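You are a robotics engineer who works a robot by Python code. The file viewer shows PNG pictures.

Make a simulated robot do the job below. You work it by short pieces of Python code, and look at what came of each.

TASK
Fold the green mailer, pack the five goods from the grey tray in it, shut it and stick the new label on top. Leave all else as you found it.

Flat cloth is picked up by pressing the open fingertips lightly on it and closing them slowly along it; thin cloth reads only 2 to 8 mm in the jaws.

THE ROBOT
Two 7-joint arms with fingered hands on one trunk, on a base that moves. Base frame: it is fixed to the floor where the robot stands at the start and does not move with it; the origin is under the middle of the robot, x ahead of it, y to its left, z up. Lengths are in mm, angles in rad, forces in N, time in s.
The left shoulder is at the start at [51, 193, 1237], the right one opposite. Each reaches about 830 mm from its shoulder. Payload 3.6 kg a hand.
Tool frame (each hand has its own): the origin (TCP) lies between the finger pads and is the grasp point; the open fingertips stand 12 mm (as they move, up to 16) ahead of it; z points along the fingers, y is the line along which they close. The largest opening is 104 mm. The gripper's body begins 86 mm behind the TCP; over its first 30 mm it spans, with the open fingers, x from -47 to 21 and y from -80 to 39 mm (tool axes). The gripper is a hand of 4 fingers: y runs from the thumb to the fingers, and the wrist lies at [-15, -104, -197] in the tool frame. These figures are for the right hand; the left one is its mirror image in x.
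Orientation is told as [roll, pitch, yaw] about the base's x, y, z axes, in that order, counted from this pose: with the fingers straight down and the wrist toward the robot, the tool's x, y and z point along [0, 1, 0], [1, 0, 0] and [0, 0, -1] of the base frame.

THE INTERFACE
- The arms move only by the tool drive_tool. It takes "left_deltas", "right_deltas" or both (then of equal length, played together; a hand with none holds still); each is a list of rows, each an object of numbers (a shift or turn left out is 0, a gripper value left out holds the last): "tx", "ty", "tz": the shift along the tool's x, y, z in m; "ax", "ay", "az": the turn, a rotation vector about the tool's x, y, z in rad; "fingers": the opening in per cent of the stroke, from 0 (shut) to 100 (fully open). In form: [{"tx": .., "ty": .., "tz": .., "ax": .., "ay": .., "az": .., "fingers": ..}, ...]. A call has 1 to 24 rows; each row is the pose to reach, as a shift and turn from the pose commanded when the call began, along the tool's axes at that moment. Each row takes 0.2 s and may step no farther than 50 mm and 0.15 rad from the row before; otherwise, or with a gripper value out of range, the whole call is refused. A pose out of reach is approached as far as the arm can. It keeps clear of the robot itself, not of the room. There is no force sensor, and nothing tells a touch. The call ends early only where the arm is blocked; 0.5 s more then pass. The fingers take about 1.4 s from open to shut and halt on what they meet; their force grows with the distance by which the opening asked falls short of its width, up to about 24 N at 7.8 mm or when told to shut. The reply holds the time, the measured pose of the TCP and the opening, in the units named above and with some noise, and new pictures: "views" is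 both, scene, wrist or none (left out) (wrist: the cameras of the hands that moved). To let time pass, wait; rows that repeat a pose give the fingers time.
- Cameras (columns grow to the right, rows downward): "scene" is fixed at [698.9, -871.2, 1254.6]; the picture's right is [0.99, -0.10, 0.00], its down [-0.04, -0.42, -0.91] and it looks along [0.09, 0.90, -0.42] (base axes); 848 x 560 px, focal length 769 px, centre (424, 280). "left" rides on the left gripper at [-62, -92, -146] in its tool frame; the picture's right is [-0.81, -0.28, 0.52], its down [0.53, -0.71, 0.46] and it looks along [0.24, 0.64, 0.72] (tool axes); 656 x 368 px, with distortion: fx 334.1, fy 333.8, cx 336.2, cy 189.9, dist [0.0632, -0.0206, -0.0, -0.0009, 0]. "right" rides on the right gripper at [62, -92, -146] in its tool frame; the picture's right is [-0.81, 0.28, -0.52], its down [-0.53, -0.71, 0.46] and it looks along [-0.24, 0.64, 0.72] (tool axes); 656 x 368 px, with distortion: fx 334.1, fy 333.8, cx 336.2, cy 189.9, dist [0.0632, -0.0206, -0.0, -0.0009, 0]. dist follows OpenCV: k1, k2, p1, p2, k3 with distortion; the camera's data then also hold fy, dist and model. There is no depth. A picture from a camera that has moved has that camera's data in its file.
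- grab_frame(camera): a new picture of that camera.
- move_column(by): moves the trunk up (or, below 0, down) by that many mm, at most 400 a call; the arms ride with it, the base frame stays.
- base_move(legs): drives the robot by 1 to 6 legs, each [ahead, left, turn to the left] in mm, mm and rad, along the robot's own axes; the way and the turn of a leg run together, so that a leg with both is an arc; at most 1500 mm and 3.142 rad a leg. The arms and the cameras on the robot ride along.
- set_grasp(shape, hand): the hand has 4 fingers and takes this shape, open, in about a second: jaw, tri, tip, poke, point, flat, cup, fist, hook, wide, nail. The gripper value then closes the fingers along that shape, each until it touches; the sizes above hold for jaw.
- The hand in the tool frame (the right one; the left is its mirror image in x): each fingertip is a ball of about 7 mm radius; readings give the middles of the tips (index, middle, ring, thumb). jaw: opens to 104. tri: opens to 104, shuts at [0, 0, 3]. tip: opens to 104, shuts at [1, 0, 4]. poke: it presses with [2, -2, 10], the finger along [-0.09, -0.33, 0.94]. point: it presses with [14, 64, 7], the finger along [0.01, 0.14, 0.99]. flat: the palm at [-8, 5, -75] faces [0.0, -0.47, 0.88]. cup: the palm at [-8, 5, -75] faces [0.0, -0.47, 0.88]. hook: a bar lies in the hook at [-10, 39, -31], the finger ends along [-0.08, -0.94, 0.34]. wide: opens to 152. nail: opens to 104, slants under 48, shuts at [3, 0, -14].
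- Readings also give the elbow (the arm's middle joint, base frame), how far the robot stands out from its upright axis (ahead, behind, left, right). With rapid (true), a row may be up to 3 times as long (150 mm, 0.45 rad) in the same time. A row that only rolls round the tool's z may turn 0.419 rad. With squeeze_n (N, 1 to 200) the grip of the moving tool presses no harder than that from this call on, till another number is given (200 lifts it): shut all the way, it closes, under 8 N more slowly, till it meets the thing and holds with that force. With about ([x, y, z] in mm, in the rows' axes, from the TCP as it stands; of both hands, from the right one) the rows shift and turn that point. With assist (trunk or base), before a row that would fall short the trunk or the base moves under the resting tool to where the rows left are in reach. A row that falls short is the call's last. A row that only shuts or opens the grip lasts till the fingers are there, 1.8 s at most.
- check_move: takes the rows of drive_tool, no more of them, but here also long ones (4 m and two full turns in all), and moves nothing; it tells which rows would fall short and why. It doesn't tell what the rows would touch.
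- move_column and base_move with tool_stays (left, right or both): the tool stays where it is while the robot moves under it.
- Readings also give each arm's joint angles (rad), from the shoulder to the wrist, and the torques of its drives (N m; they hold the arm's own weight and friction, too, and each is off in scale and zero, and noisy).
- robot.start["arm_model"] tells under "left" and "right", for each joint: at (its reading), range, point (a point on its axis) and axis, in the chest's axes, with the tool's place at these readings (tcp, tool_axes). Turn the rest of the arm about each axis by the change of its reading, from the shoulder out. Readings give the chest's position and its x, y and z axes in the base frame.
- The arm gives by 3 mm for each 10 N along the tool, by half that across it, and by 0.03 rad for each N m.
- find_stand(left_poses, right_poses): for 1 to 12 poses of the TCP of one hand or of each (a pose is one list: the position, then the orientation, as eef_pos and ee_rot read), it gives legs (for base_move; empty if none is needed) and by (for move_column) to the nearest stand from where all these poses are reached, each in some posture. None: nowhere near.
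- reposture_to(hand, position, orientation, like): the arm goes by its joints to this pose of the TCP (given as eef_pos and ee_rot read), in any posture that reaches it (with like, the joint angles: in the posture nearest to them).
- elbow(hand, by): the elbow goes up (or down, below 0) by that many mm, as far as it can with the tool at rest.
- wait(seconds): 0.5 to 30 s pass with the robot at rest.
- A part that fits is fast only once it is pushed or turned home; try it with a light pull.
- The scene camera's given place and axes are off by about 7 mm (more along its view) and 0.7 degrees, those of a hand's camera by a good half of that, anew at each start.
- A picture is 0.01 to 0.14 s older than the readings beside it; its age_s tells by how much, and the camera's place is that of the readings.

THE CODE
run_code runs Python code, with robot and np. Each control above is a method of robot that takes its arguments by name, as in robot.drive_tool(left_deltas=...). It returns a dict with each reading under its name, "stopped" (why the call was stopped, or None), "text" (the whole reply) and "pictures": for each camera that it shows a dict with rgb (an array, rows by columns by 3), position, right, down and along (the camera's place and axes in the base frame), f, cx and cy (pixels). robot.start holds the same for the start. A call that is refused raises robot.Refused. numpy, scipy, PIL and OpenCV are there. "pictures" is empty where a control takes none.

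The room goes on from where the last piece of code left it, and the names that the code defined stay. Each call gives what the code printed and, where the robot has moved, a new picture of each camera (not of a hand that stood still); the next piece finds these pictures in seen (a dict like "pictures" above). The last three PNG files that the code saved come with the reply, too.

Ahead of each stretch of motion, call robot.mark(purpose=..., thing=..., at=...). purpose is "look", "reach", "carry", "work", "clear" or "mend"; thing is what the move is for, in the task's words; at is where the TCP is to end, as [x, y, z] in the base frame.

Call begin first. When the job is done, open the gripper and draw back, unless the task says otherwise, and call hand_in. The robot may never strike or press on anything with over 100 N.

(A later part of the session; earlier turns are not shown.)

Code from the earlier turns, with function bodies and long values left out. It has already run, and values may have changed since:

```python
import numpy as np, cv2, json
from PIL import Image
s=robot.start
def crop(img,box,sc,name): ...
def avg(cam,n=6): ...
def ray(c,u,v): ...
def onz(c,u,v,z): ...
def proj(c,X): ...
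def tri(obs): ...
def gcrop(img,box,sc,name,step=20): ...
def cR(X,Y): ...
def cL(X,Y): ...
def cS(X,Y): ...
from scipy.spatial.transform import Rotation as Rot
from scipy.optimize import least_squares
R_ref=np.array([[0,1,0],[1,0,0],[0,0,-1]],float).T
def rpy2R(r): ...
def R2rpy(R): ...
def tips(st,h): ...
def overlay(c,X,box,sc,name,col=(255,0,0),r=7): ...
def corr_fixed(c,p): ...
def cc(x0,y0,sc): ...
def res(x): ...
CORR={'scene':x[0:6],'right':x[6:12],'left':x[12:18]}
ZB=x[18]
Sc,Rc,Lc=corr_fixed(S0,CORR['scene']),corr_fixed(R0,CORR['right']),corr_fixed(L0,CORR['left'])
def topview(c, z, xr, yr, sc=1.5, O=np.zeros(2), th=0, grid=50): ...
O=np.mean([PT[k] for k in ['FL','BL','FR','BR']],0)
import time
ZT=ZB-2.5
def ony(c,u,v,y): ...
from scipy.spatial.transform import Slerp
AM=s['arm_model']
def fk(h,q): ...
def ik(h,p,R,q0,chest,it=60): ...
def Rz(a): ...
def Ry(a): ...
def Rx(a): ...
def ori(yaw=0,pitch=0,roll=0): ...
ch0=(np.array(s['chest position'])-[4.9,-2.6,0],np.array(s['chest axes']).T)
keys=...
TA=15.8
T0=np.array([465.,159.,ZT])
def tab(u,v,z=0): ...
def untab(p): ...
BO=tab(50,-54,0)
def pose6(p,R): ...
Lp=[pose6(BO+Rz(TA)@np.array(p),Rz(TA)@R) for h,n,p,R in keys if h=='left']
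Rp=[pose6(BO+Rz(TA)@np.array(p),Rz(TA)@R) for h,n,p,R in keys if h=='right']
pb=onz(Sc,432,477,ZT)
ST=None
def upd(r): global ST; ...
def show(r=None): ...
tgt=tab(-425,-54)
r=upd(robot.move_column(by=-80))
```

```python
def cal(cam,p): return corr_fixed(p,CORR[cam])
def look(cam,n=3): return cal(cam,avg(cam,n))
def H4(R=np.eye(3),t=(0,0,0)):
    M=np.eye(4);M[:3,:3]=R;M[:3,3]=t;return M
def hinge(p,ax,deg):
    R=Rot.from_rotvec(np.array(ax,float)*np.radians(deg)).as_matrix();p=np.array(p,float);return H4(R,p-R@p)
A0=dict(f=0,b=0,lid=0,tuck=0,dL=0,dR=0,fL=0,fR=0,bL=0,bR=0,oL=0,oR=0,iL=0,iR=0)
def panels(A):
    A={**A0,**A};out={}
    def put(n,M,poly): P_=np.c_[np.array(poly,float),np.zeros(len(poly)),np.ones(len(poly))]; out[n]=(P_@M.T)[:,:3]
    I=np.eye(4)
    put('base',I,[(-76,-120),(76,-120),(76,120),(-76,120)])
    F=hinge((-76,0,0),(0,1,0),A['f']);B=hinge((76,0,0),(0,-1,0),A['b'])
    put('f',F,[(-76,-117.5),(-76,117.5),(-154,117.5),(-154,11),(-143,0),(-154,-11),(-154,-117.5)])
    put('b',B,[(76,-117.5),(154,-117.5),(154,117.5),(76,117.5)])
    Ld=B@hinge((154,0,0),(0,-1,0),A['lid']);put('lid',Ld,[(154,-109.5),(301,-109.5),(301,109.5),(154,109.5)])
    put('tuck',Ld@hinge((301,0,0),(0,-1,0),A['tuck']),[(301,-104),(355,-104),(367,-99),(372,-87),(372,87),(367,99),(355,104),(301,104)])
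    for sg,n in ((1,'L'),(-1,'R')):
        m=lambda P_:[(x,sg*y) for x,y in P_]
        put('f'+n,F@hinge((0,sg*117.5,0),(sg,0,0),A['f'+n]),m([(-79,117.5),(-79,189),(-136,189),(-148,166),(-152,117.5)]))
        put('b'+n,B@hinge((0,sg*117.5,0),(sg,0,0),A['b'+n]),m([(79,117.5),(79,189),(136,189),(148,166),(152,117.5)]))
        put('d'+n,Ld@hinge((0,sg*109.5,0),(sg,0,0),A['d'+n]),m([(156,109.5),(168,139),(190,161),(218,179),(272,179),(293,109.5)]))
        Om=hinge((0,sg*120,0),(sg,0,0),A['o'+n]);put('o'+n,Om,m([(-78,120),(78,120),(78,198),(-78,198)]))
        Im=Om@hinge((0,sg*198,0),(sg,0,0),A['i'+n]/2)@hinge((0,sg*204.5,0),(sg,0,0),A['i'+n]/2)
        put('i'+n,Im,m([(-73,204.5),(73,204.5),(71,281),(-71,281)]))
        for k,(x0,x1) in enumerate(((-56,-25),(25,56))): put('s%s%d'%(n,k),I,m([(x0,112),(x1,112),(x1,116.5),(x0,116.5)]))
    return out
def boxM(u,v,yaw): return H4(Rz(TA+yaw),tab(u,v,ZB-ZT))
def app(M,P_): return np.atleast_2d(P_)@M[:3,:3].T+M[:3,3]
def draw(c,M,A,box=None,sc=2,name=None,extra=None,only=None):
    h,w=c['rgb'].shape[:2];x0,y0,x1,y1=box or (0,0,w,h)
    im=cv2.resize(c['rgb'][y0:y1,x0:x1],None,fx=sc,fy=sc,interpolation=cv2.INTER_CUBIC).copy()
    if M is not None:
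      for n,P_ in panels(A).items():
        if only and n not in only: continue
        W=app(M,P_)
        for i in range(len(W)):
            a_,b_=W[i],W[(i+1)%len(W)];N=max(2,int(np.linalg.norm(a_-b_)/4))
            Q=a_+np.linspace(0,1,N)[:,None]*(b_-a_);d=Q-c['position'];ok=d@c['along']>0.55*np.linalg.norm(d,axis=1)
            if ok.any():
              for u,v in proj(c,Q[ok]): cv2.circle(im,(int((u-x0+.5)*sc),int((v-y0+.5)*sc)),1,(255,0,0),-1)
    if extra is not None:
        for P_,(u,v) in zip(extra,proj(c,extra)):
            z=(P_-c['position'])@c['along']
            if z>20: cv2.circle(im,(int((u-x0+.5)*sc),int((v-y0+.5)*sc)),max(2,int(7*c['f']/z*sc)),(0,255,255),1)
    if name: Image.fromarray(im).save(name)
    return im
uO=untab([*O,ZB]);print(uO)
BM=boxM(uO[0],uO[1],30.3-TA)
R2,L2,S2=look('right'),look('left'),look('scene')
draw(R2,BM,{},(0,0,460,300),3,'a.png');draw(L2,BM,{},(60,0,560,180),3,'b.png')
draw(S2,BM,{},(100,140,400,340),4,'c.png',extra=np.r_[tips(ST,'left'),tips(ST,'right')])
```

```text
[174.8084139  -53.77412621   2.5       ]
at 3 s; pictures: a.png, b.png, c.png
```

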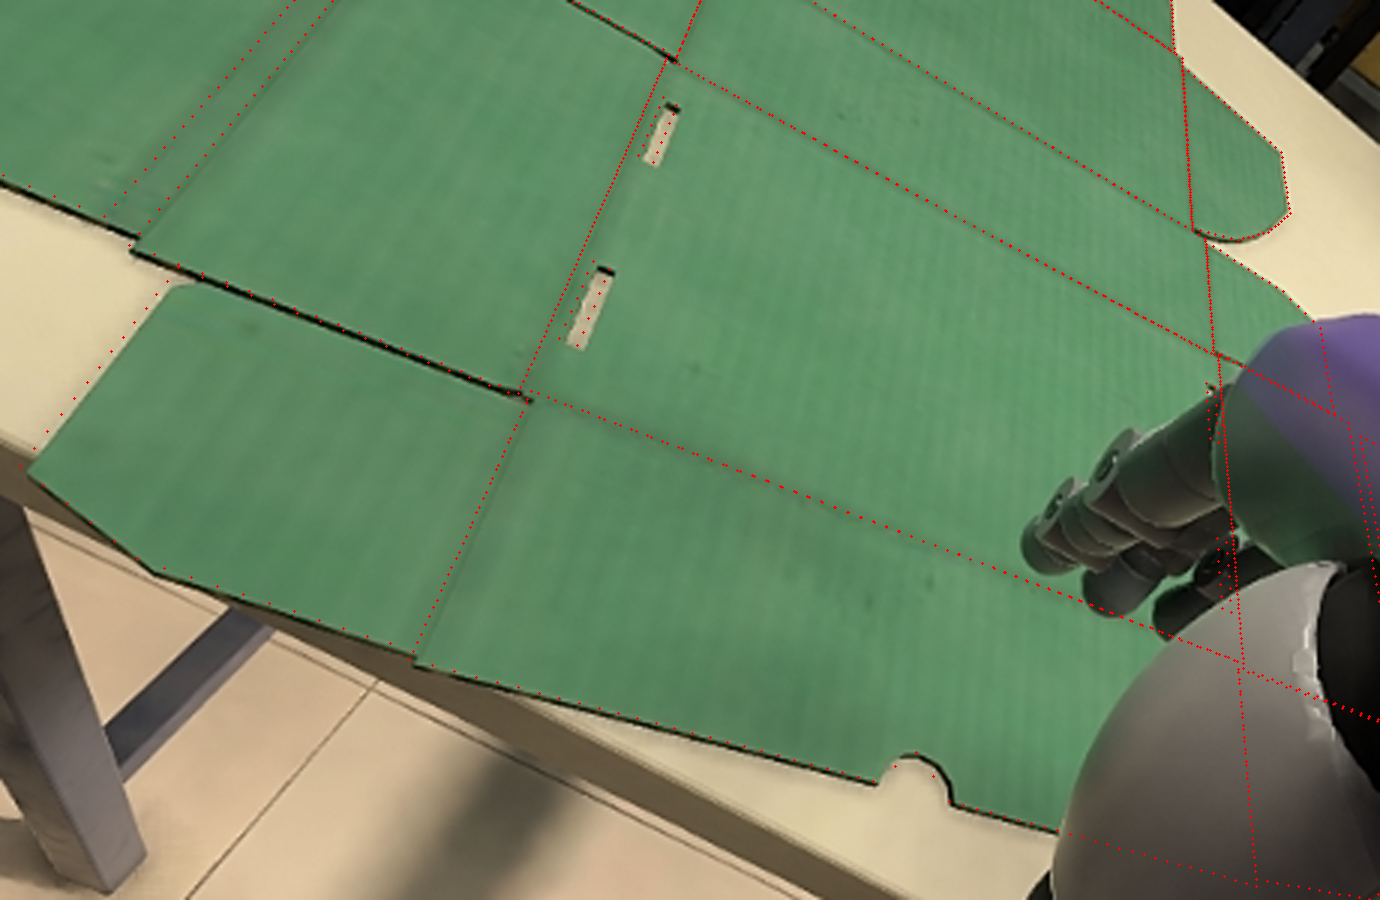

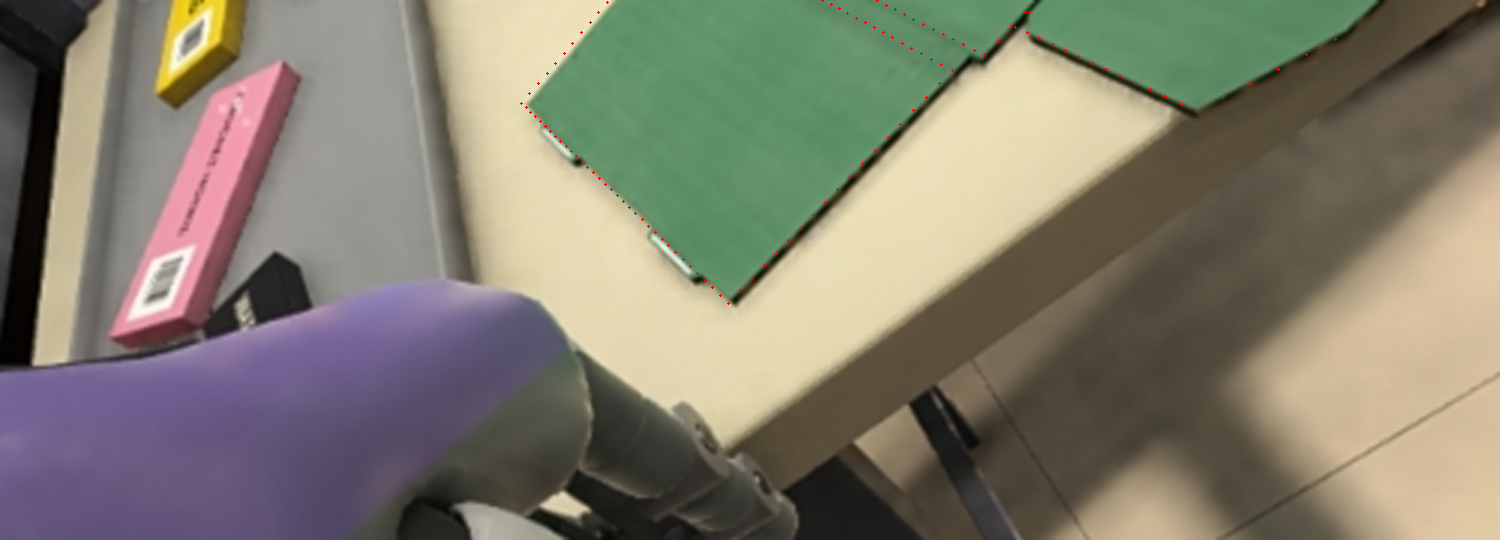

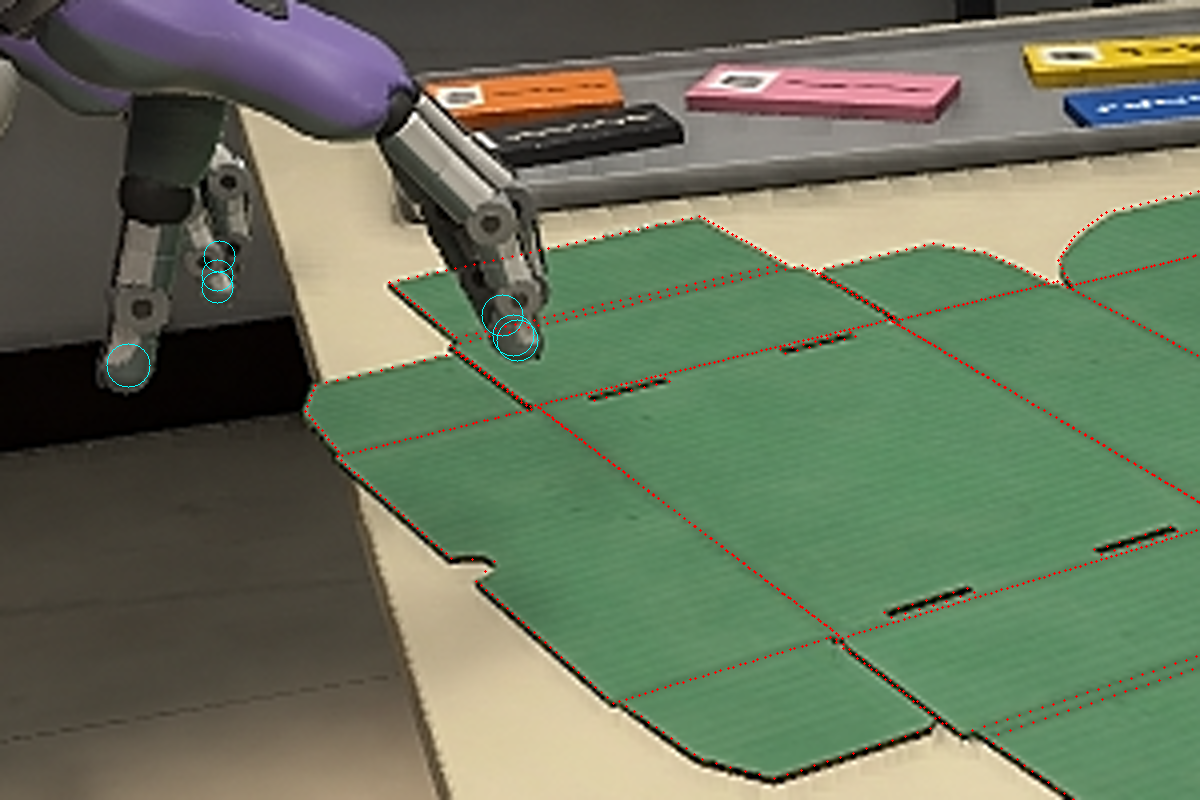

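```python
CMD={};FING={'left':100.,'right':100.}
def sync(*hs):
    for h in hs or ('left','right'): CMD[h]=(np.array(ST[h+'_eef_pos'],float),rpy2R(ST[h+'_ee_rot']))
sync()
def ang(Ra,Rb): return np.linalg.norm(Rot.from_matrix(Ra.T@Rb).as_rotvec())
def plan(h,wps,v=45,w=0.135,n=None,start=None):
    # wps: (p,R,f[,v]) ; None keeps the last
    p,R=start[:2] if start else CMD[h];f=start[2] if start else FING[h]
    P_=[p];Rs=[R];F=[f];S_=[0]
    for wp in wps:
        p2=P_[-1] if wp[0] is None else np.array(wp[0],float);R2_=Rs[-1] if wp[1] is None else wp[1];f2=F[-1] if len(wp)<3 or wp[2] is None else wp[2]
        vv=wp[3] if len(wp)>3 else v
        S_.append(S_[-1]+max(np.linalg.norm(p2-P_[-1])/vv,ang(Rs[-1],R2_)/w,abs(f2-F[-1])/16,1e-3));P_.append(p2);Rs.append(R2_);F.append(f2)
    S_=np.array(S_);N=n or int(np.ceil(S_[-1]-1e-6))
    t=np.linspace(0,S_[-1],N+1)[1:];t[-1]=S_[-1]
    P_=np.array(P_);sl=Slerp(S_,Rot.from_matrix(np.array(Rs)))
    return [(np.array([np.interp(a,S_,P_[:,k]) for k in range(3)]),sl(a).as_matrix(),float(np.interp(a,S_,F))) for a in t]
def rows(h,samp,base=None):
    p0,R0_=base or CMD[h];out=[]
    for p,R,f in samp:
        d=R0_.T@(p-p0)/1000;a=Rot.from_matrix(R0_.T@R).as_rotvec()
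        out.append(dict(tx=float(d[0]),ty=float(d[1]),tz=float(d[2]),ax=float(a[0]),ay=float(a[1]),az=float(a[2]),fingers=float(np.clip(f,0,100))))
    return out
def both(L,R,**k):
    n=max(len(plan('left',L,**k)),len(plan('right',R,**k)));return dict(left=plan('left',L,n=n,**k),right=plan('right',R,n=n,**k))
def pad(S_):
    n=max(len(v) for v in S_.values());return {h:v+[v[-1]]*(n-len(v)) for h,v in S_.items()}
def chk(**S_):
    S_=pad(S_);n=len(next(iter(S_.values())))
    idx=list(range(n)) if n<=24 else sorted(set(np.linspace(0,n-1,24).round().astype(int)))
    r=robot.check_move(**{h+'_deltas':rows(h,[v[i] for i in idx]) for h,v in S_.items()});print(n,'rows:',r['text'])
def run(opts={},**S_):
    S_=pad(S_);n=len(next(iter(S_.values())));k=int(np.ceil(n/24));m=int(np.ceil(n/k))
    for i in range(0,n,m):
        r=upd(robot.drive_tool(**{h+'_deltas':rows(h,v[i:i+m]) for h,v in S_.items()},**opts))
        for h,v in S_.items():
            p,R,f=v[i:i+m][-1];CMD[h]=(p,R);FING[h]=f
        if r['stopped']:
            print('STOPPED',r['stopped']);sync(*S_);return False
    for h in S_:
        e=Rz(-TA)@(np.array(r[h+'_eef_pos'])-CMD[h][0]);print(h,'err',e.round(1),'ang %.3f'%ang(CMD[h][1],rpy2R(r[h+'_ee_rot'])),'gap',r[h+'_finger_gap'],'q',np.round(r[h+'_joint angles'],2),'elb',untab(r[h+'_elbow']).round())
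    return True
def mark(p,t,at): robot.mark(purpose=p,thing=t,at=[round(float(a),1) for a in at])
def bp(M,x,y,z): return app(M,np.array([x,y,z],float))[0]
def bo(M,*a): return M[:3,:3]@ori(*a)
def tipT(h,i,g=104):
    t=np.array([[6,7.5+g/2,3.5],[-11,7.5+g/2,4],[-28,8+g/2,0],[0,-7.5-g/2,2.5]],float)[i]
    if h=='left': t[0]*=-1
    return t
def at_tip(h,i,pt,R,g=104): return pt-R@tipT(h,i,g)
BM1=boxM(52,-54,0)
Lw=[(tab(-75,205,75),None,100),(bp(BM,15,115,55),bo(BM,-55),100),(bp(BM,25,110,22),bo(BM,-60),100),(bp(BM,25,110,8.5),None,100,10)]
Rfw=bo(BM1,50,-50)
Rw=[(tab(-90,-110,80),bo(BM1,22,-20),100),(at_tip('right',2,bp(BM1,-178,-10,-25),Rfw),Rfw,100)]
S_=both(Lw,Rw);chk(**S_)
print(ST['left_joint torques'])
```

```text
10 rows: left hand would fall short: row 1, 2 (row 1: joint 4 at its end (1 is at the shoulder); short by 40.0 mm and 0.0 rad; another posture of the arm reaches the last pose; with assist the robot looks for a place from which the rows are in reach)
right hand would fall short: row 2, 3, 4, 5, 6, 7, 8, 9, 10 (row 2: joint 4 at its end (1 is at the shoulder); short by 15.0 mm and 0.087 rad; another posture of the arm reaches the last pose; with assist the robot looks for a place from which the rows are in reach)
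left fingertips at the last pose, as now bent (base frame): [[660.0, 226.0, 806.0], [670.0, 241.0, 805.0], [679.0, 255.0, 809.0], [562.0, 290.0, 807.0]]
right fingertips at the last pose, as now bent (base frame): [[331.0, 77.0, 772.0], [347.0, 71.0, 772.0], [361.0, 61.0, 775.0], [306.0, 5.0, 683.0]]
[2.34, 4.26, 2.76, 3.05, -0.23, 0.55, 0.01]
at 3 s; pictures: scene
```

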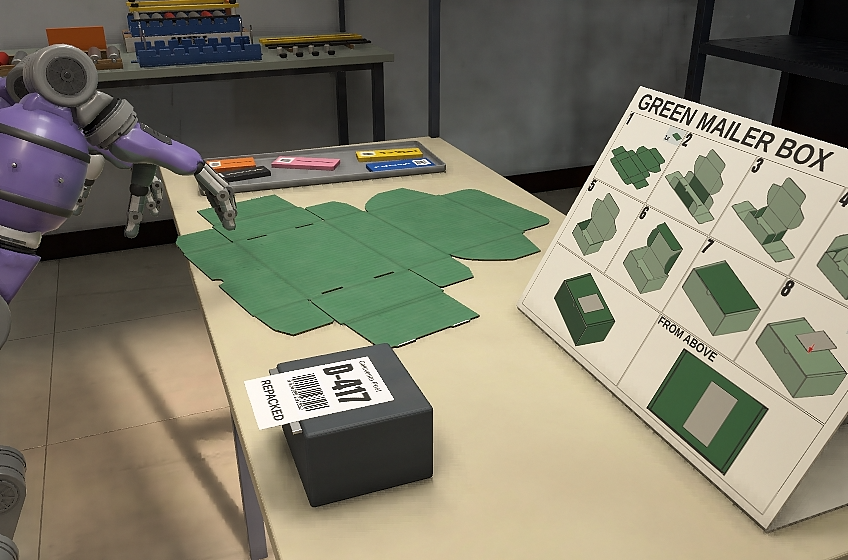

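```python
def chest(): return (np.array(ST['chest position'],float),np.array(ST['chest axes'],float).T)
def sim(h,samp,every=1,q=None):
    q=np.array(ST[h+'_joint angles']) if q is None else q
    for i,(p,R,f) in enumerate(samp):
        q,e,mg,P_=ik(h,p,R,q,chest(),20)
        if i%every==0 or i==len(samp)-1: print(' ',i+1,q.round(2),'e%.0f m%.2f j%d'%(e,mg.min(),mg.argmin()+1),'elb',untab(P_[3]).round(),'wr',untab(P_[5]).round())
    return q
TM=H4(Rz(TA),tab(0,0,0))
Lw=[(tab(-50,200,70),bo(TM,-10,-12),100),(bp(BM,15,115,55),bo(BM,-55),100),(bp(BM,25,110,22),bo(BM,-60),100),(bp(BM,25,110,8.5),None,100,10)]
Rw=[(tab(-40,-90,90),bo(BM1,15,-25),100),(tab(-120,-100,40),bo(BM1,40,-45),100),(at_tip('right',2,bp(BM1,-178,-10,-25),Rfw),Rfw,100)]
S_=both(Lw,Rw);chk(**S_)
sim('left',S_['left']);sim('right',S_['right'])
```

```text
11 rows: left hand would fall short: row 1, 2, 3 (row 1: joint 4 at its end (1 is at the shoulder); short by 21.0 mm and 0.122 rad; another posture of the arm reaches the last pose; with assist the robot looks for a place from which the rows are in reach)
right hand would fall short: row 3, 4, 5, 6, 7, 8, 9, 10, 11 (row 3: joint 4 at its end (1 is at the shoulder); short by 11.0 mm and 0.157 rad; another posture of the arm reaches the last pose; with assist the robot looks for a place from which the rows are in reach)
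left fingertips at the last pose, as now bent (base frame): [[660.0, 226.0, 806.0], [670.0, 241.0, 805.0], [679.0, 255.0, 809.0], [562.0, 290.0, 807.0]]
right fingertips at the last pose, as now bent (base frame): [[331.0, 77.0, 772.0], [347.0, 71.0, 772.0], [361.0, 61.0, 775.0], [306.0, 5.0, 683.0]]
  1 [ 0.14  0.64  0.2   2.51  0.54 -1.49  0.39] e17 m0.00 j4 elb [-416.  343.  111.] wr [-168.  243.  223.]
  2 [ 0.09  0.7   0.22  2.51  0.55 -1.35  0.39] e30 m0.00 j4 elb [-422.  357.  126.] wr [-172.  250.  223.]
  3 [ 0.06  0.73  0.25  2.51  0.56 -1.22  0.37] e37 m0.00 j4 elb [-426.  365.  134.] wr [-174.  255.  224.]
  4 [ 0.34  0.84 -0.    2.49  0.59 -1.25  0.42] e0 m0.02 j4 elb [-360.  383.  140.] wr [-141.  225.  244.]
  5 [ 0.62  0.87 -0.24  2.36  0.66 -1.26  0.4 ] e0 m0.16 j4 elb [-302.  384.  147.] wr [-94. 209. 247.]
  6 [ 0.86  0.82 -0.43  2.2   0.73 -1.27  0.33] e0 m0.31 j4 elb [-252.  371.  151.] wr [-46. 193. 250.]
  7 [ 1.05  0.75 -0.57  2.02  0.81 -1.27  0.23] e0 m0.49 j4 elb [-207.  351.  158.] wr [  2. 175. 252.]
  8 [ 1.22  0.66 -0.69  1.82  0.89 -1.25  0.11] e0 m0.69 j4 elb [-167.  327.  169.] wr [ 52. 156. 254.]
  9 [ 1.34  0.57 -0.78  1.6   0.97 -1.21 -0.04] e0 m0.79 j6 elb [-136.  302.  181.] wr [ 95. 142. 246.]
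  10 [ 1.34  0.55 -0.82  1.5   1.03 -1.13 -0.17] e0 m0.88 j6 elb [-134.  296.  178.] wr [109. 144. 218.]
  11 [ 1.34  0.56 -0.85  1.48  1.03 -1.1  -0.17] e0 m0.91 j6 elb [-135.  297.  178.] wr [109. 144. 208.]
  1 [ 0.64 -0.04 -0.55  2.45 -0.31 -1.87  0.3 ] e0 m0.06 j4 elb [-289. -208.   45.] wr [-141. -107.  272.]
  2 [ 0.54  0.05 -0.57  2.51 -0.28 -1.71  0.31] e6 m0.00 j4 elb [-319. -234.   39.] wr [-163. -120.  254.]
  3 [ 0.44  0.16 -0.58  2.51 -0.26 -1.53  0.33] e31 m0.00 j4 elb [-351. -268.   39.] wr [-176. -129.  223.]
  4 [ 0.33  0.29 -0.58  2.51 -0.25 -1.3   0.36] e52 m0.00 j4 elb [-386. -308.   48.] wr [-194. -146.  191.]
  5 [ 0.17  0.45 -0.53  2.51 -0.21 -1.01  0.41] e63 m0.00 j4 elb [-426. -358.   72.] wr [-218. -176.  159.]
  6 [ 0.03  0.59 -0.47  2.51 -0.21 -0.71  0.47] e52 m0.00 j4 elb [-454. -397.  102.] wr [-241. -204.  138.]
  7 [-0.09  0.68 -0.41  2.51 -0.24 -0.41  0.52] e21 m0.00 j4 elb [-473. -422.  130.] wr [-260. -226.  127.]
  8 [-0.19  0.73 -0.35  2.47 -0.27 -0.13  0.54] e0 m0.04 j4 elb [-487. -434.  150.] wr [-272. -245.  111.]
  9 [-0.22  0.7  -0.37  2.33 -0.31  0.08  0.52] e0 m0.18 j4 elb [-497. -426.  149.] wr [-282. -250.   69.]
  10 [-0.2   0.65 -0.41  2.17 -0.33  0.27  0.48] e0 m0.35 j4 elb [-500. -415.  141.] wr [-292. -252.   23.]
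  11 [-0.16  0.61 -0.45  1.99 -0.35  0.44  0.44] e0 m0.52 j4 elb [-497. -402.  129.] wr [-301. -252.  -22.]
at 3 s; pictures: scene
```

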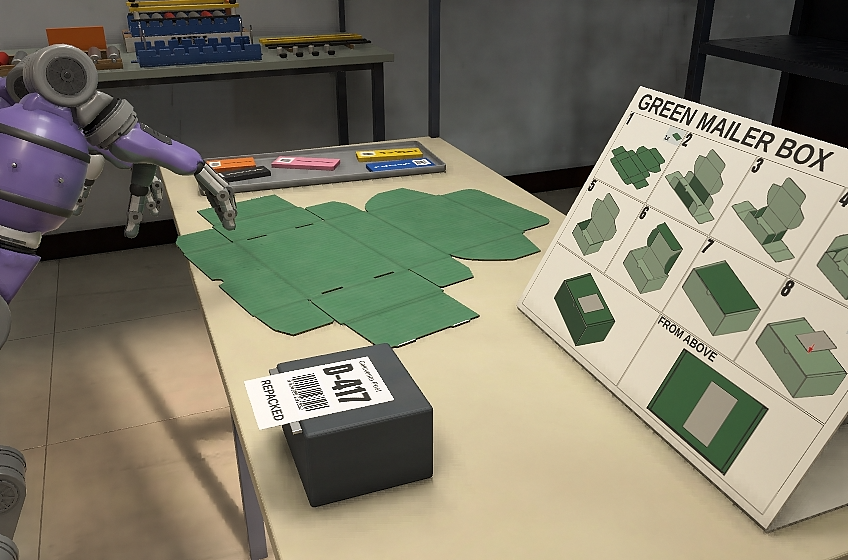

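```python
SHAPE={'left':'jaw','right':'jaw'};FLAT={}
def chain(P_,Rr,n=3):
    out=[]
    for a,b,ra,rb in zip(P_[:-1],P_[1:],Rr[:-1],Rr[1:]):
        for t in np.arange(n)/n: out.append([*(np.array(a)*(1-t)+np.array(b)*t),ra*(1-t)+rb*t])
    out.append([*P_[-1],Rr[-1]]);return out
def handS(h,f,shape=None):
    shape=shape or SHAPE[h];a=f/100;S_=[];lab=[]
    L_=lambda c,o:np.array(c,float)*(1-a)+np.array(o,float)*a
    MCP=[(14,28,-76),(-12,29,-74),(-37,26,-82)]
    if shape=='flat':
        T=FLAT.get('tips',[(14,102,-23),(-12,106,-20),(-37,101,-27),(41,5,-50)])
        ch=[[np.array(m),np.array(m)*.52+np.array(t)*.48,np.array(m)*.22+np.array(t)*.78,np.array(t)] for m,t in zip(MCP,T)]
        th=[(2,-32,-92),np.array(T[3])*.4+np.array([5,-32,-92])*.6,np.array(T[3])*.75+np.array([5,-32,-92])*.25,T[3]]
    else:
        ch=[[MCP[0],L_((10,35,-33),(10,60,-44)),L_((7,21,-11),(7,62,-17)),L_((6,7,4),(6,59,3.5))],
            [MCP[1],L_((-12,37,-31),(-12,63,-44)),L_((-11,22,-10),(-11,64,-17)),L_((-11,7,4),(-11,59.5,4))],
            [MCP[2],L_((-32,33,-38),(-32,56,-46)),L_((-29,21,-15),(-29,60,-19)),L_((-27,8,0),(-28,60,0))]]
        th=[(-6,-30,-87),L_((-3,-26,-53),(-3,-40,-53)),L_((-1,-18,-19),(-1,-52,-21)),L_((0,-8,3),(0,-60,2))]
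    for i,c in enumerate(ch): k=chain(c,[10,9.5,8,7]);S_+=k;lab+=['f%d_%d'%(i,j) for j in range(len(k))]
    k=chain(th,[20,13,10,7.5]);S_+=k;lab+=['th_%d'%j for j in range(len(k))]
    for x_ in (7,-12,-30):
        S_+=[[x_,22,-88,17],[x_,-2,-104,18]];lab+=['palm']*2
    S_+=[[0,-28,-118,21],[-26,-28,-118,21],[-15,-55,-132,34],[-15,-85,-172,42],[-15,-137,-241,55],[62,-92,-146,28]];lab+=['palm','palm','wr1','wr2','wr3','cam']
    S_=np.array(S_,float)
    if h=='left': S_[:,0]*=-1
    return S_,lab
def worldS(h,p,R,f,shape=None):
    S_,lab=handS(h,f,shape);return S_[:,:3]@R.T+p,S_[:,3],lab
def d_poly(Q,P_):
    n=np.cross(P_[1]-P_[0],P_[2]-P_[0]);n/=np.linalg.norm(n)
    E=np.roll(P_,-1,0)-P_;D=Q[:,None,:]-P_[None]
    t=np.clip((D*E).sum(2)/(E*E).sum(1),0,1);de=np.linalg.norm(D-t[...,None]*E,axis=2).min(1)
    ins=((D*np.cross(n,E)).sum(2)>=0).all(1)
    return np.where(ins,np.abs(D[:,0]@n),de)-1.2
def d_box(Q,lo,hi):
    q=(Q-T0)@Rz(TA);c=(np.array(lo)+hi)/2;d=np.abs(q-c)-(np.array(hi)-lo)/2
    return np.linalg.norm(np.maximum(d,0),axis=1)+np.minimum(d.max(1),0)
FIX={'table':((0,-900,-30),(590,500,0)),'printer':((5,-565,0),(152,-440,78)),'tray':((52,248,0),(520,465,18)),'board':((365,-730,0),(560,-300,330))}
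def obst(M=None,A=None,skip=(),other=None):
    Ob={k:(lambda Q,v=v:d_box(Q,*v)) for k,v in FIX.items() if k not in skip}
    if M is not None:
        for n,P_ in panels(A).items():
            if n[0]=='s' or n in skip: continue
            if n=='f': P_=P_[[0,1,2,6]]
            W=app(M,P_-[0,0,0]);Ob[n]=(lambda Q,W=W:d_poly(Q,W))
    if other is not None:
        Qo,ro,_=other;Ob['other']=lambda Q:(np.linalg.norm(Q[:,None]-Qo[None],axis=2)-ro).min(1)-10
    return Ob
def oth(h): return worldS(h,*CMD[h],FING[h])
def shoulder(h):
    cp,cR_=chest();return cp+cR_@np.array([20,192.6 if h=='left' else -192.6,0])
def wrist(h,p,R): return p+R@np.array([15 if h=='left' else -15,-137,-241.])
def clear(h,p,R,f,Ob,lim=8,shape=None):
    Q,r,lab=worldS(h,p,R,f,shape);out=[]
    for k,fn in Ob.items():
        d=fn(Q)-r
        if d.min()<lim: out.append('%s:%s %.0f'%(k,lab[d.argmin()],d.min()))
    return 'W%.0f '%np.linalg.norm(wrist(h,p,R)-shoulder(h))+', '.join(out)
def report(h,samp,Ob,lim=8,shape=None):
    for i,(p,R,f) in enumerate(samp): print('  ',i+1,untab(p).round(),clear(h,p,R,f,Ob,lim,shape))
def transit(h,p1,R1_,f1,Ob,via=None,margin=14,start=None,shape=None,N=22,wmin=262):
    p0,R0_,f0=start or (*CMD[h],FING[h]);p1=np.array(p1,float)
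    t=np.linspace(0,1,N+1)[1:-1];rv=Rot.from_matrix(R1_@R0_.T).as_rotvec()
    Bs=np.array([np.sin(np.pi*t*k) for k in (1,2,3)]).T
    HS=[handS(h,f0+(f1-f0)*a,shape)[0] for a in t];SS=np.array([a[:,:3] for a in HS]);rr=HS[0][:,3];sh=shoulder(h)
    ends=[]
    for (p,R,f) in ((p0,R0_,f0),(p1,R1_,f1)):
        Q,r,_=worldS(h,p,R,f,shape);ends.append(np.min([fn(Q) for fn in Ob.values()],0)-r)
    mg=np.minimum(margin,np.minimum(ends[0][None]+t[:,None]*120,ends[1][None]+(1-t[:,None])*120))
    w0=np.linalg.norm(wrist(h,p0,R0_)-sh);w1=np.linalg.norm(wrist(h,p1,R1_)-sh)
    wm=np.minimum(wmin,np.minimum(w0+t*150,w1+(1-t)*150))
    def mk(x):
        D=Bs@x.reshape(3,6);P_=p0+t[:,None]*(p1-p0)+D[:,:3]
        Rs=(Rot.from_rotvec(D[:,3:]/300)*Rot.from_rotvec(t[:,None]*rv)).as_matrix()@R0_
        return P_,Rs
    def rs(x):
        P_,Rs=mk(x);Q=(np.einsum('nij,nkj->nki',Rs,SS)+P_[:,None]).reshape(-1,3)
        d=np.min([fn(Q) for fn in Ob.values()],0).reshape(len(t),-1)-rr
        W=np.linalg.norm(P_+Rs@np.array([15 if h=='left' else -15,-137,-241.])-sh,axis=1)
        return np.r_[(x.reshape(3,6)*np.array([1,2,3])[:,None]).ravel()*0.06,np.maximum(mg-d,0).ravel(),2*np.maximum(wm-W,0),2*np.maximum(W-578,0)]
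    x0=np.zeros(18)
    if via is not None: x0[:3]=Rz(TA)@np.array(via,float)
    so=least_squares(rs,x0,x_scale=10,diff_step=None,max_nfev=40)
    P_,Rs=mk(so.x);r=so.fun[18:]
    print(h,'transit worst %.1f'%r.max())
    return [(p,R,f0+(f1-f0)*a) for p,R,a in zip(P_,Rs,t)]+[(p1,R1_,f1)]
t0=time.time()
Ob=obst(BM,{})
Lw=transit('left',bp(BM,25,110,28),bo(BM,-60),100,Ob,via=(0,0,40))+[(bp(BM,25,110,8.5),None,100,10)]
Rw=transit('right',at_tip('right',2,bp(BM1,-178,-10,-25),Rfw),Rfw,100,Ob,via=(0,0,0))
print(time.time()-t0)
S_=both(Lw,Rw);chk(**S_)
report('left',S_['left'],Ob);report('right',S_['right'],Ob)
```

```text
left transit worst 0.3
right transit worst 0.4
14.565834283828735
10 rows: every row is in reach
left fingertips at the last pose, as now bent (base frame): [[660.0, 226.0, 806.0], [670.0, 241.0, 805.0], [679.0, 255.0, 809.0], [562.0, 290.0, 807.0]]
right fingertips at the last pose, as now bent (base frame): [[331.0, 77.0, 772.0], [347.0, 71.0, 772.0], [361.0, 61.0, 775.0], [306.0, 5.0, 683.0]]
   1 [-57. 205.  36.] W217 
   2 [-23. 186.  46.] W243 
   3 [ 10. 164.  44.] W272 
   4 [ 43. 142.  37.] W304 
   5 [ 76. 120.  34.] W338 
   6 [110.  99.  35.] W375 
   7 [144.  77.  34.] W413 
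   8 [171.  59.  29.] W446 
   9 [171.  59.  20.] W447 base:f1_9 5, oL:th_9 7
   10 [171.  59.  11.] W449 table:f1_9 0, base:f1_9 -4, b:f2_9 0, oL:th_9 -2
   1 [  9. -55.  57.] W265 
   2 [ 19. -37.  31.] W271 
   3 [ 17. -28.  16.] W268 
   4 [  7. -26.   7.] W264 
   5 [-11. -28.   1.] W262 
   6 [-35. -34.  -4.] W265 
   7 [-67. -44. -12.] W275 
   8 [-105.  -55.  -27.] W295 
   9 [-140.  -66.  -47.] W331 
   10 [-172.  -76.  -68.] W374
at 3 s; pictures: scene
```

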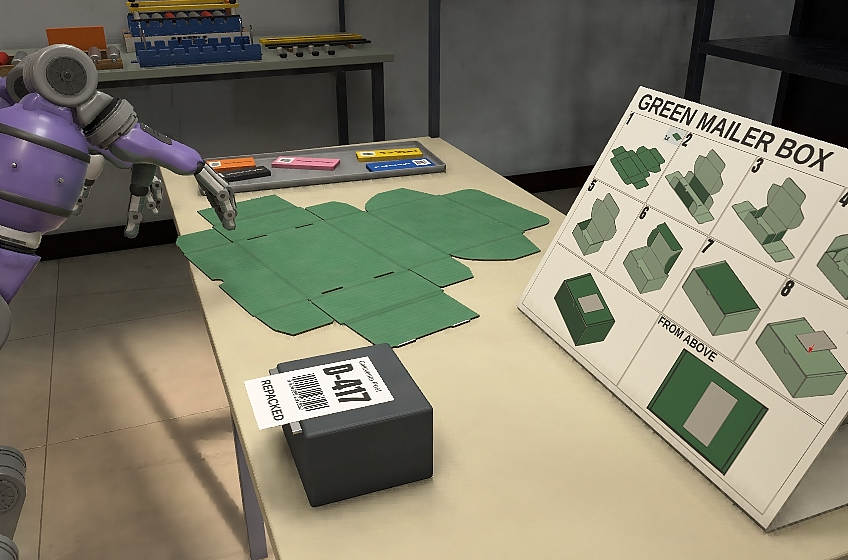

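```python
def boxM(u,v,yaw): return H4(Rz(TA+yaw),tab(u,v,ZB-ZT-1.2))
BM=boxM(uO[0],uO[1],30.3-TA);BM1=boxM(52,-54,0)
transit.__defaults__=(None,20,None,None,16,240)
Ob=obst(BM,{})
Lw=transit('left',bp(BM,25,110,30),bo(BM,-60),100,Ob,via=(0,0,40))+[(bp(BM,25,110,15),None,100,12),(bp(BM,25,110,9.5),None,100,5)]
Rw=transit('right',at_tip('right',2,bp(BM1,-178,-10,-25),Rfw),Rfw,100,Ob,via=(0,0,0))
S_=both(Lw,Rw);chk(**S_)
mark('reach','green mailer',bp(BM,25,110,9.5))
run(**S_)
print(ST['left_fingertips'],ST['left_joint torques'],tips(ST,'left').round(1))
```

```text
left transit worst 0.6
right transit worst 0.1
10 rows: every row is in reach
left fingertips at the last pose, as now bent (base frame): [[660.0, 226.0, 806.0], [670.0, 241.0, 805.0], [679.0, 255.0, 809.0], [562.0, 290.0, 807.0]]
right fingertips at the last pose, as now bent (base frame): [[331.0, 77.0, 771.0], [347.0, 71.0, 771.0], [361.0, 61.0, 774.0], [306.0, 5.0, 682.0]]
left err [-0.8 -1.9  3. ] ang 0.014 gap 102.7 q [ 1.15  0.32 -0.42  1.48  0.78 -1.34 -0.38] elb [-154.  236.  125.]
right err [-0.7 -1.8 -1.3] ang 0.005 gap 104.0 q [-0.25  0.37 -0.23  1.98 -0.88  0.6   0.87] elb [-537. -341.  121.]
[[-5.7, 57.8, 3.0], [10.7, 57.9, 4.1], [27.3, 60.8, 0.2], [0.2, -59.2, 2.1]] [10.06, 1.09, 1.81, 2.06, -0.04, 0.05, -0.02] [[661.  226.6 811.1]
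 [669.3 240.8 810.1]
 [680.  253.8 814. ]
 [562.5 290.1 810.5]]
at 6 s; pictures: scene, right, left
```

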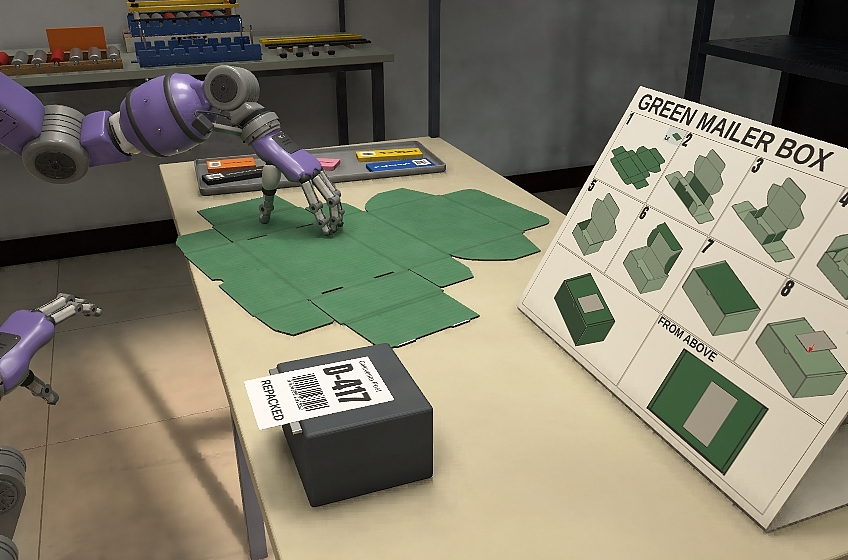

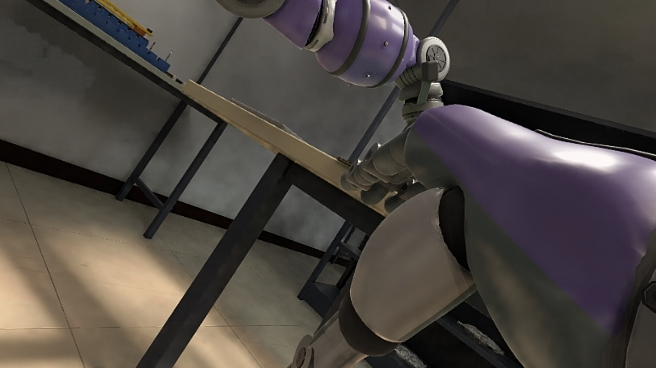

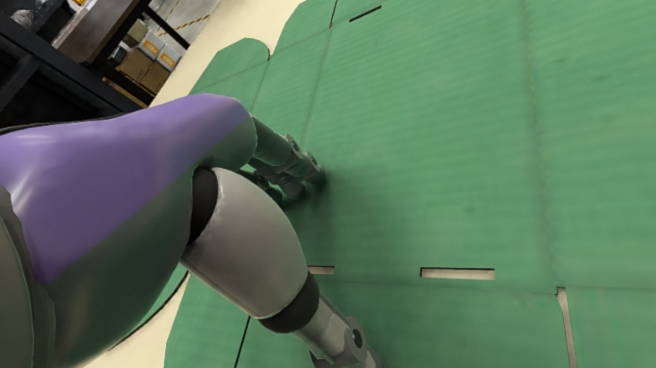

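```python
def slide(h,Ma,Mb,n=8,dz=0):
    p,R=CMD[h];loc=np.linalg.inv(Ma)@H4(R,p);out=[]
    rv=Rot.from_matrix(Mb[:3,:3]@Ma[:3,:3].T).as_rotvec()
    for t in np.linspace(0,1,n+1)[1:]:
        t=t*t*(3-2*t)
        M=H4(Rot.from_rotvec(rv*t).as_matrix()@Ma[:3,:3],Ma[:3,3]*(1-t)+Mb[:3,3]*t)@loc
        out.append((M[:3,3]+[0,0,dz],M[:3,:3],FING[h]))
    return out
sm=slide('left',BM,BM1,9);chk(left=sm)
mark('work','green mailer',sm[-1][0])
run(left=sm)
S3=look('scene');L3=look('left')
draw(S3,BM1,{},(60,140,540,380),3,'a.png');draw(L3,BM1,{},None,2,'b.png')
```

```text
9 rows: every row is in reach
left fingertips at the last pose, as now bent (base frame): [[560.0, 188.0, 806.0], [572.0, 200.0, 805.0], [585.0, 210.0, 809.0], [481.0, 274.0, 807.0]]
left err [ 0.8 -0.8  2.8] ang 0.013 gap 98.6 q [ 0.96  0.44 -0.39  1.82  0.93 -1.45 -0.48] elb [-207.  273.  101.]
at 8 s; pictures: scene, left, a.png, b.png
```

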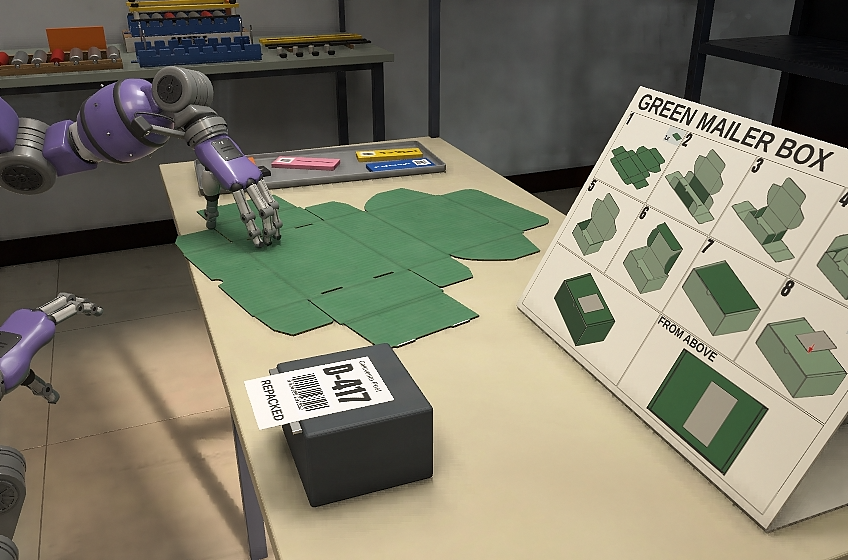

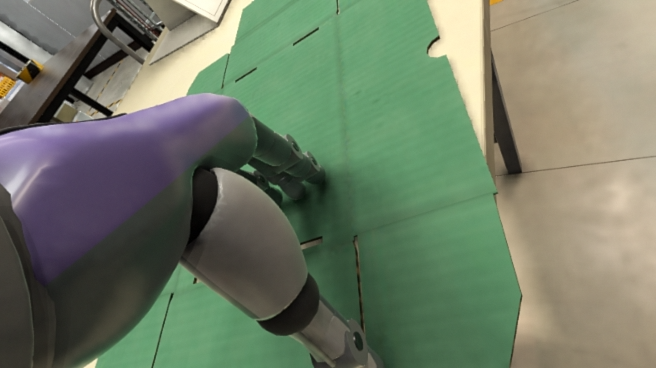

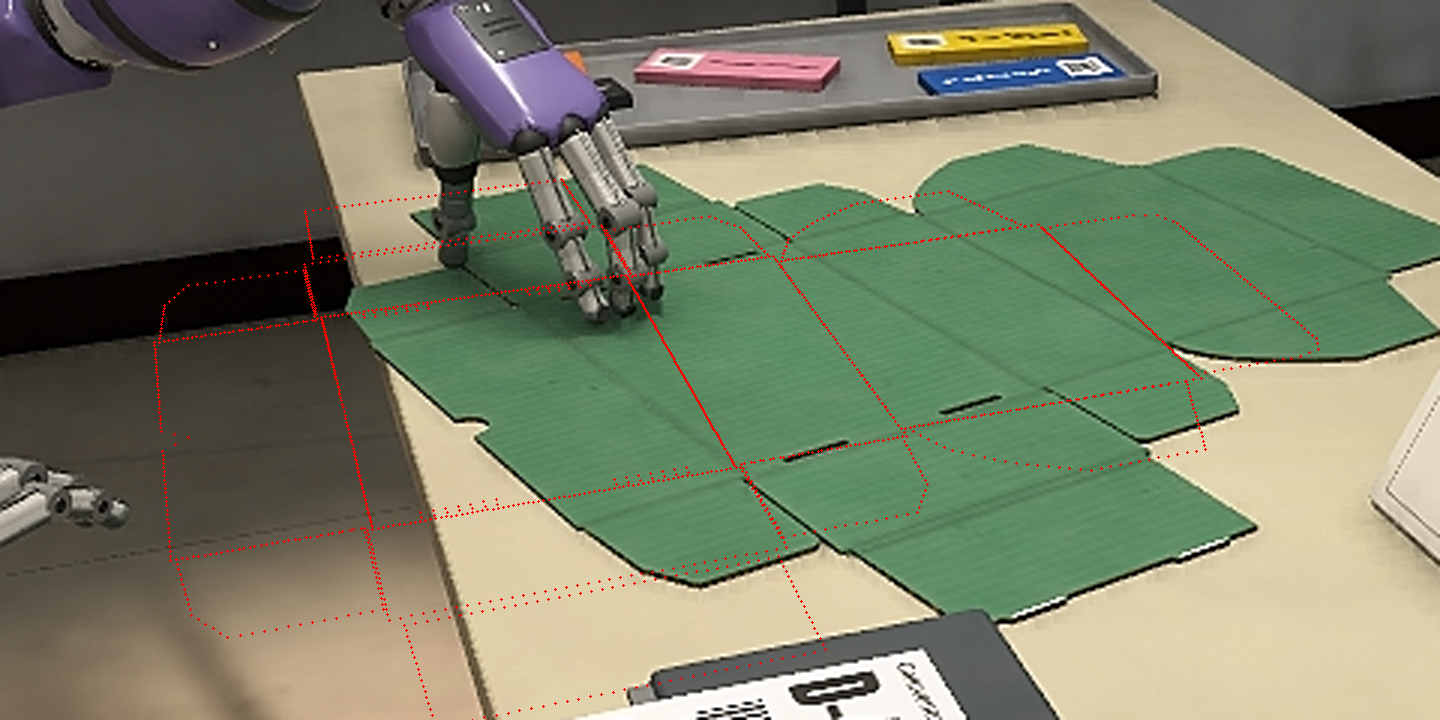

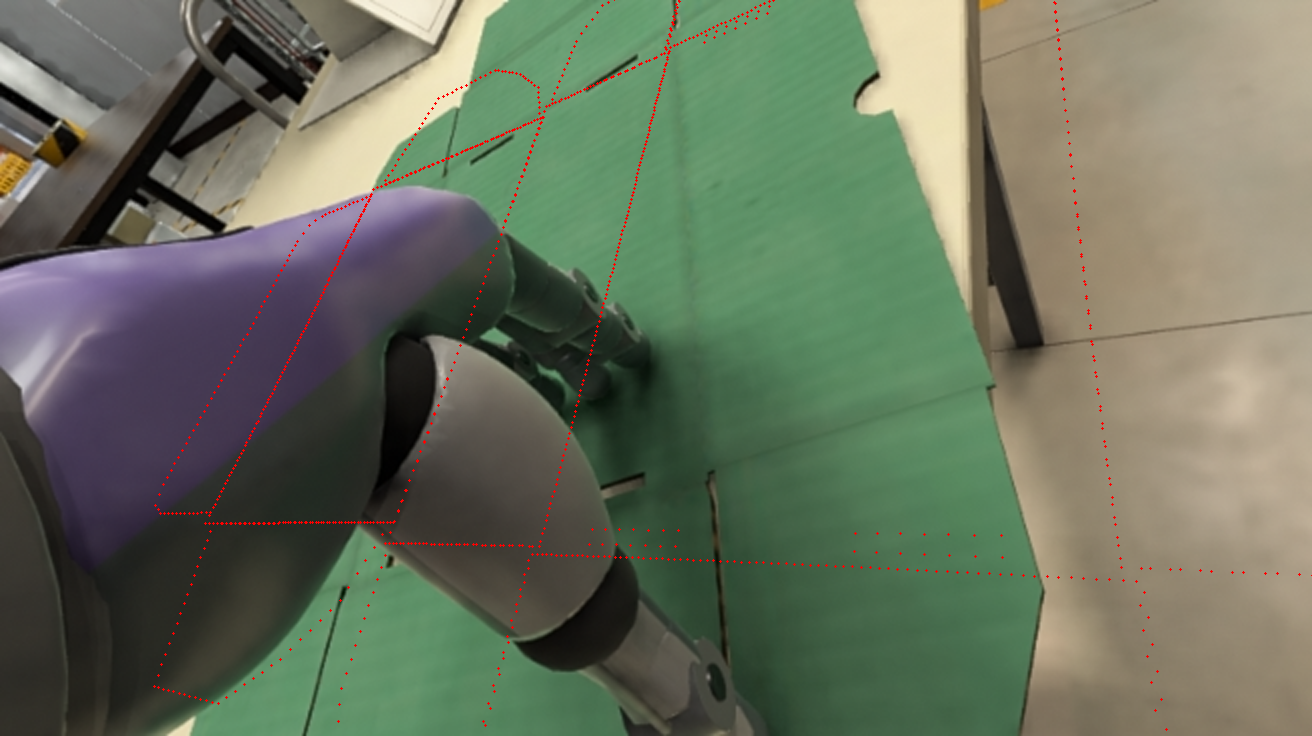

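```python
print(ST['left_fingertips'],ST['left_joint torques'],ST['left_finger_gap'],tips(ST,'left').round(1))
S3=look('scene',8);R3=look('right',4)
gcrop(S3['rgb'],(190,170,300,260),10,'a.png',10)
gcrop(S3['rgb'],(0,280,120,410),7,'b.png',10)
draw(L3,BM,{},(200,0,656,368),2.6,'c.png',extra=tips(ST,'left'))
```

```text
[[-5.7, 57.8, 3.0], [10.7, 57.9, 4.1], [27.3, 60.8, 0.2], [0.3, -60.2, 1.3]] [7.48, 2.99, 1.67, 1.99, 0.13, -0.75, -0.03] 98.6 [[562.2 188.8 810.9]
 [573.8 200.5 809.9]
 [587.4 210.4 813.9]
 [481.9 275.5 811.1]]
at 8 s; pictures: a.png, b.png, c.png
```

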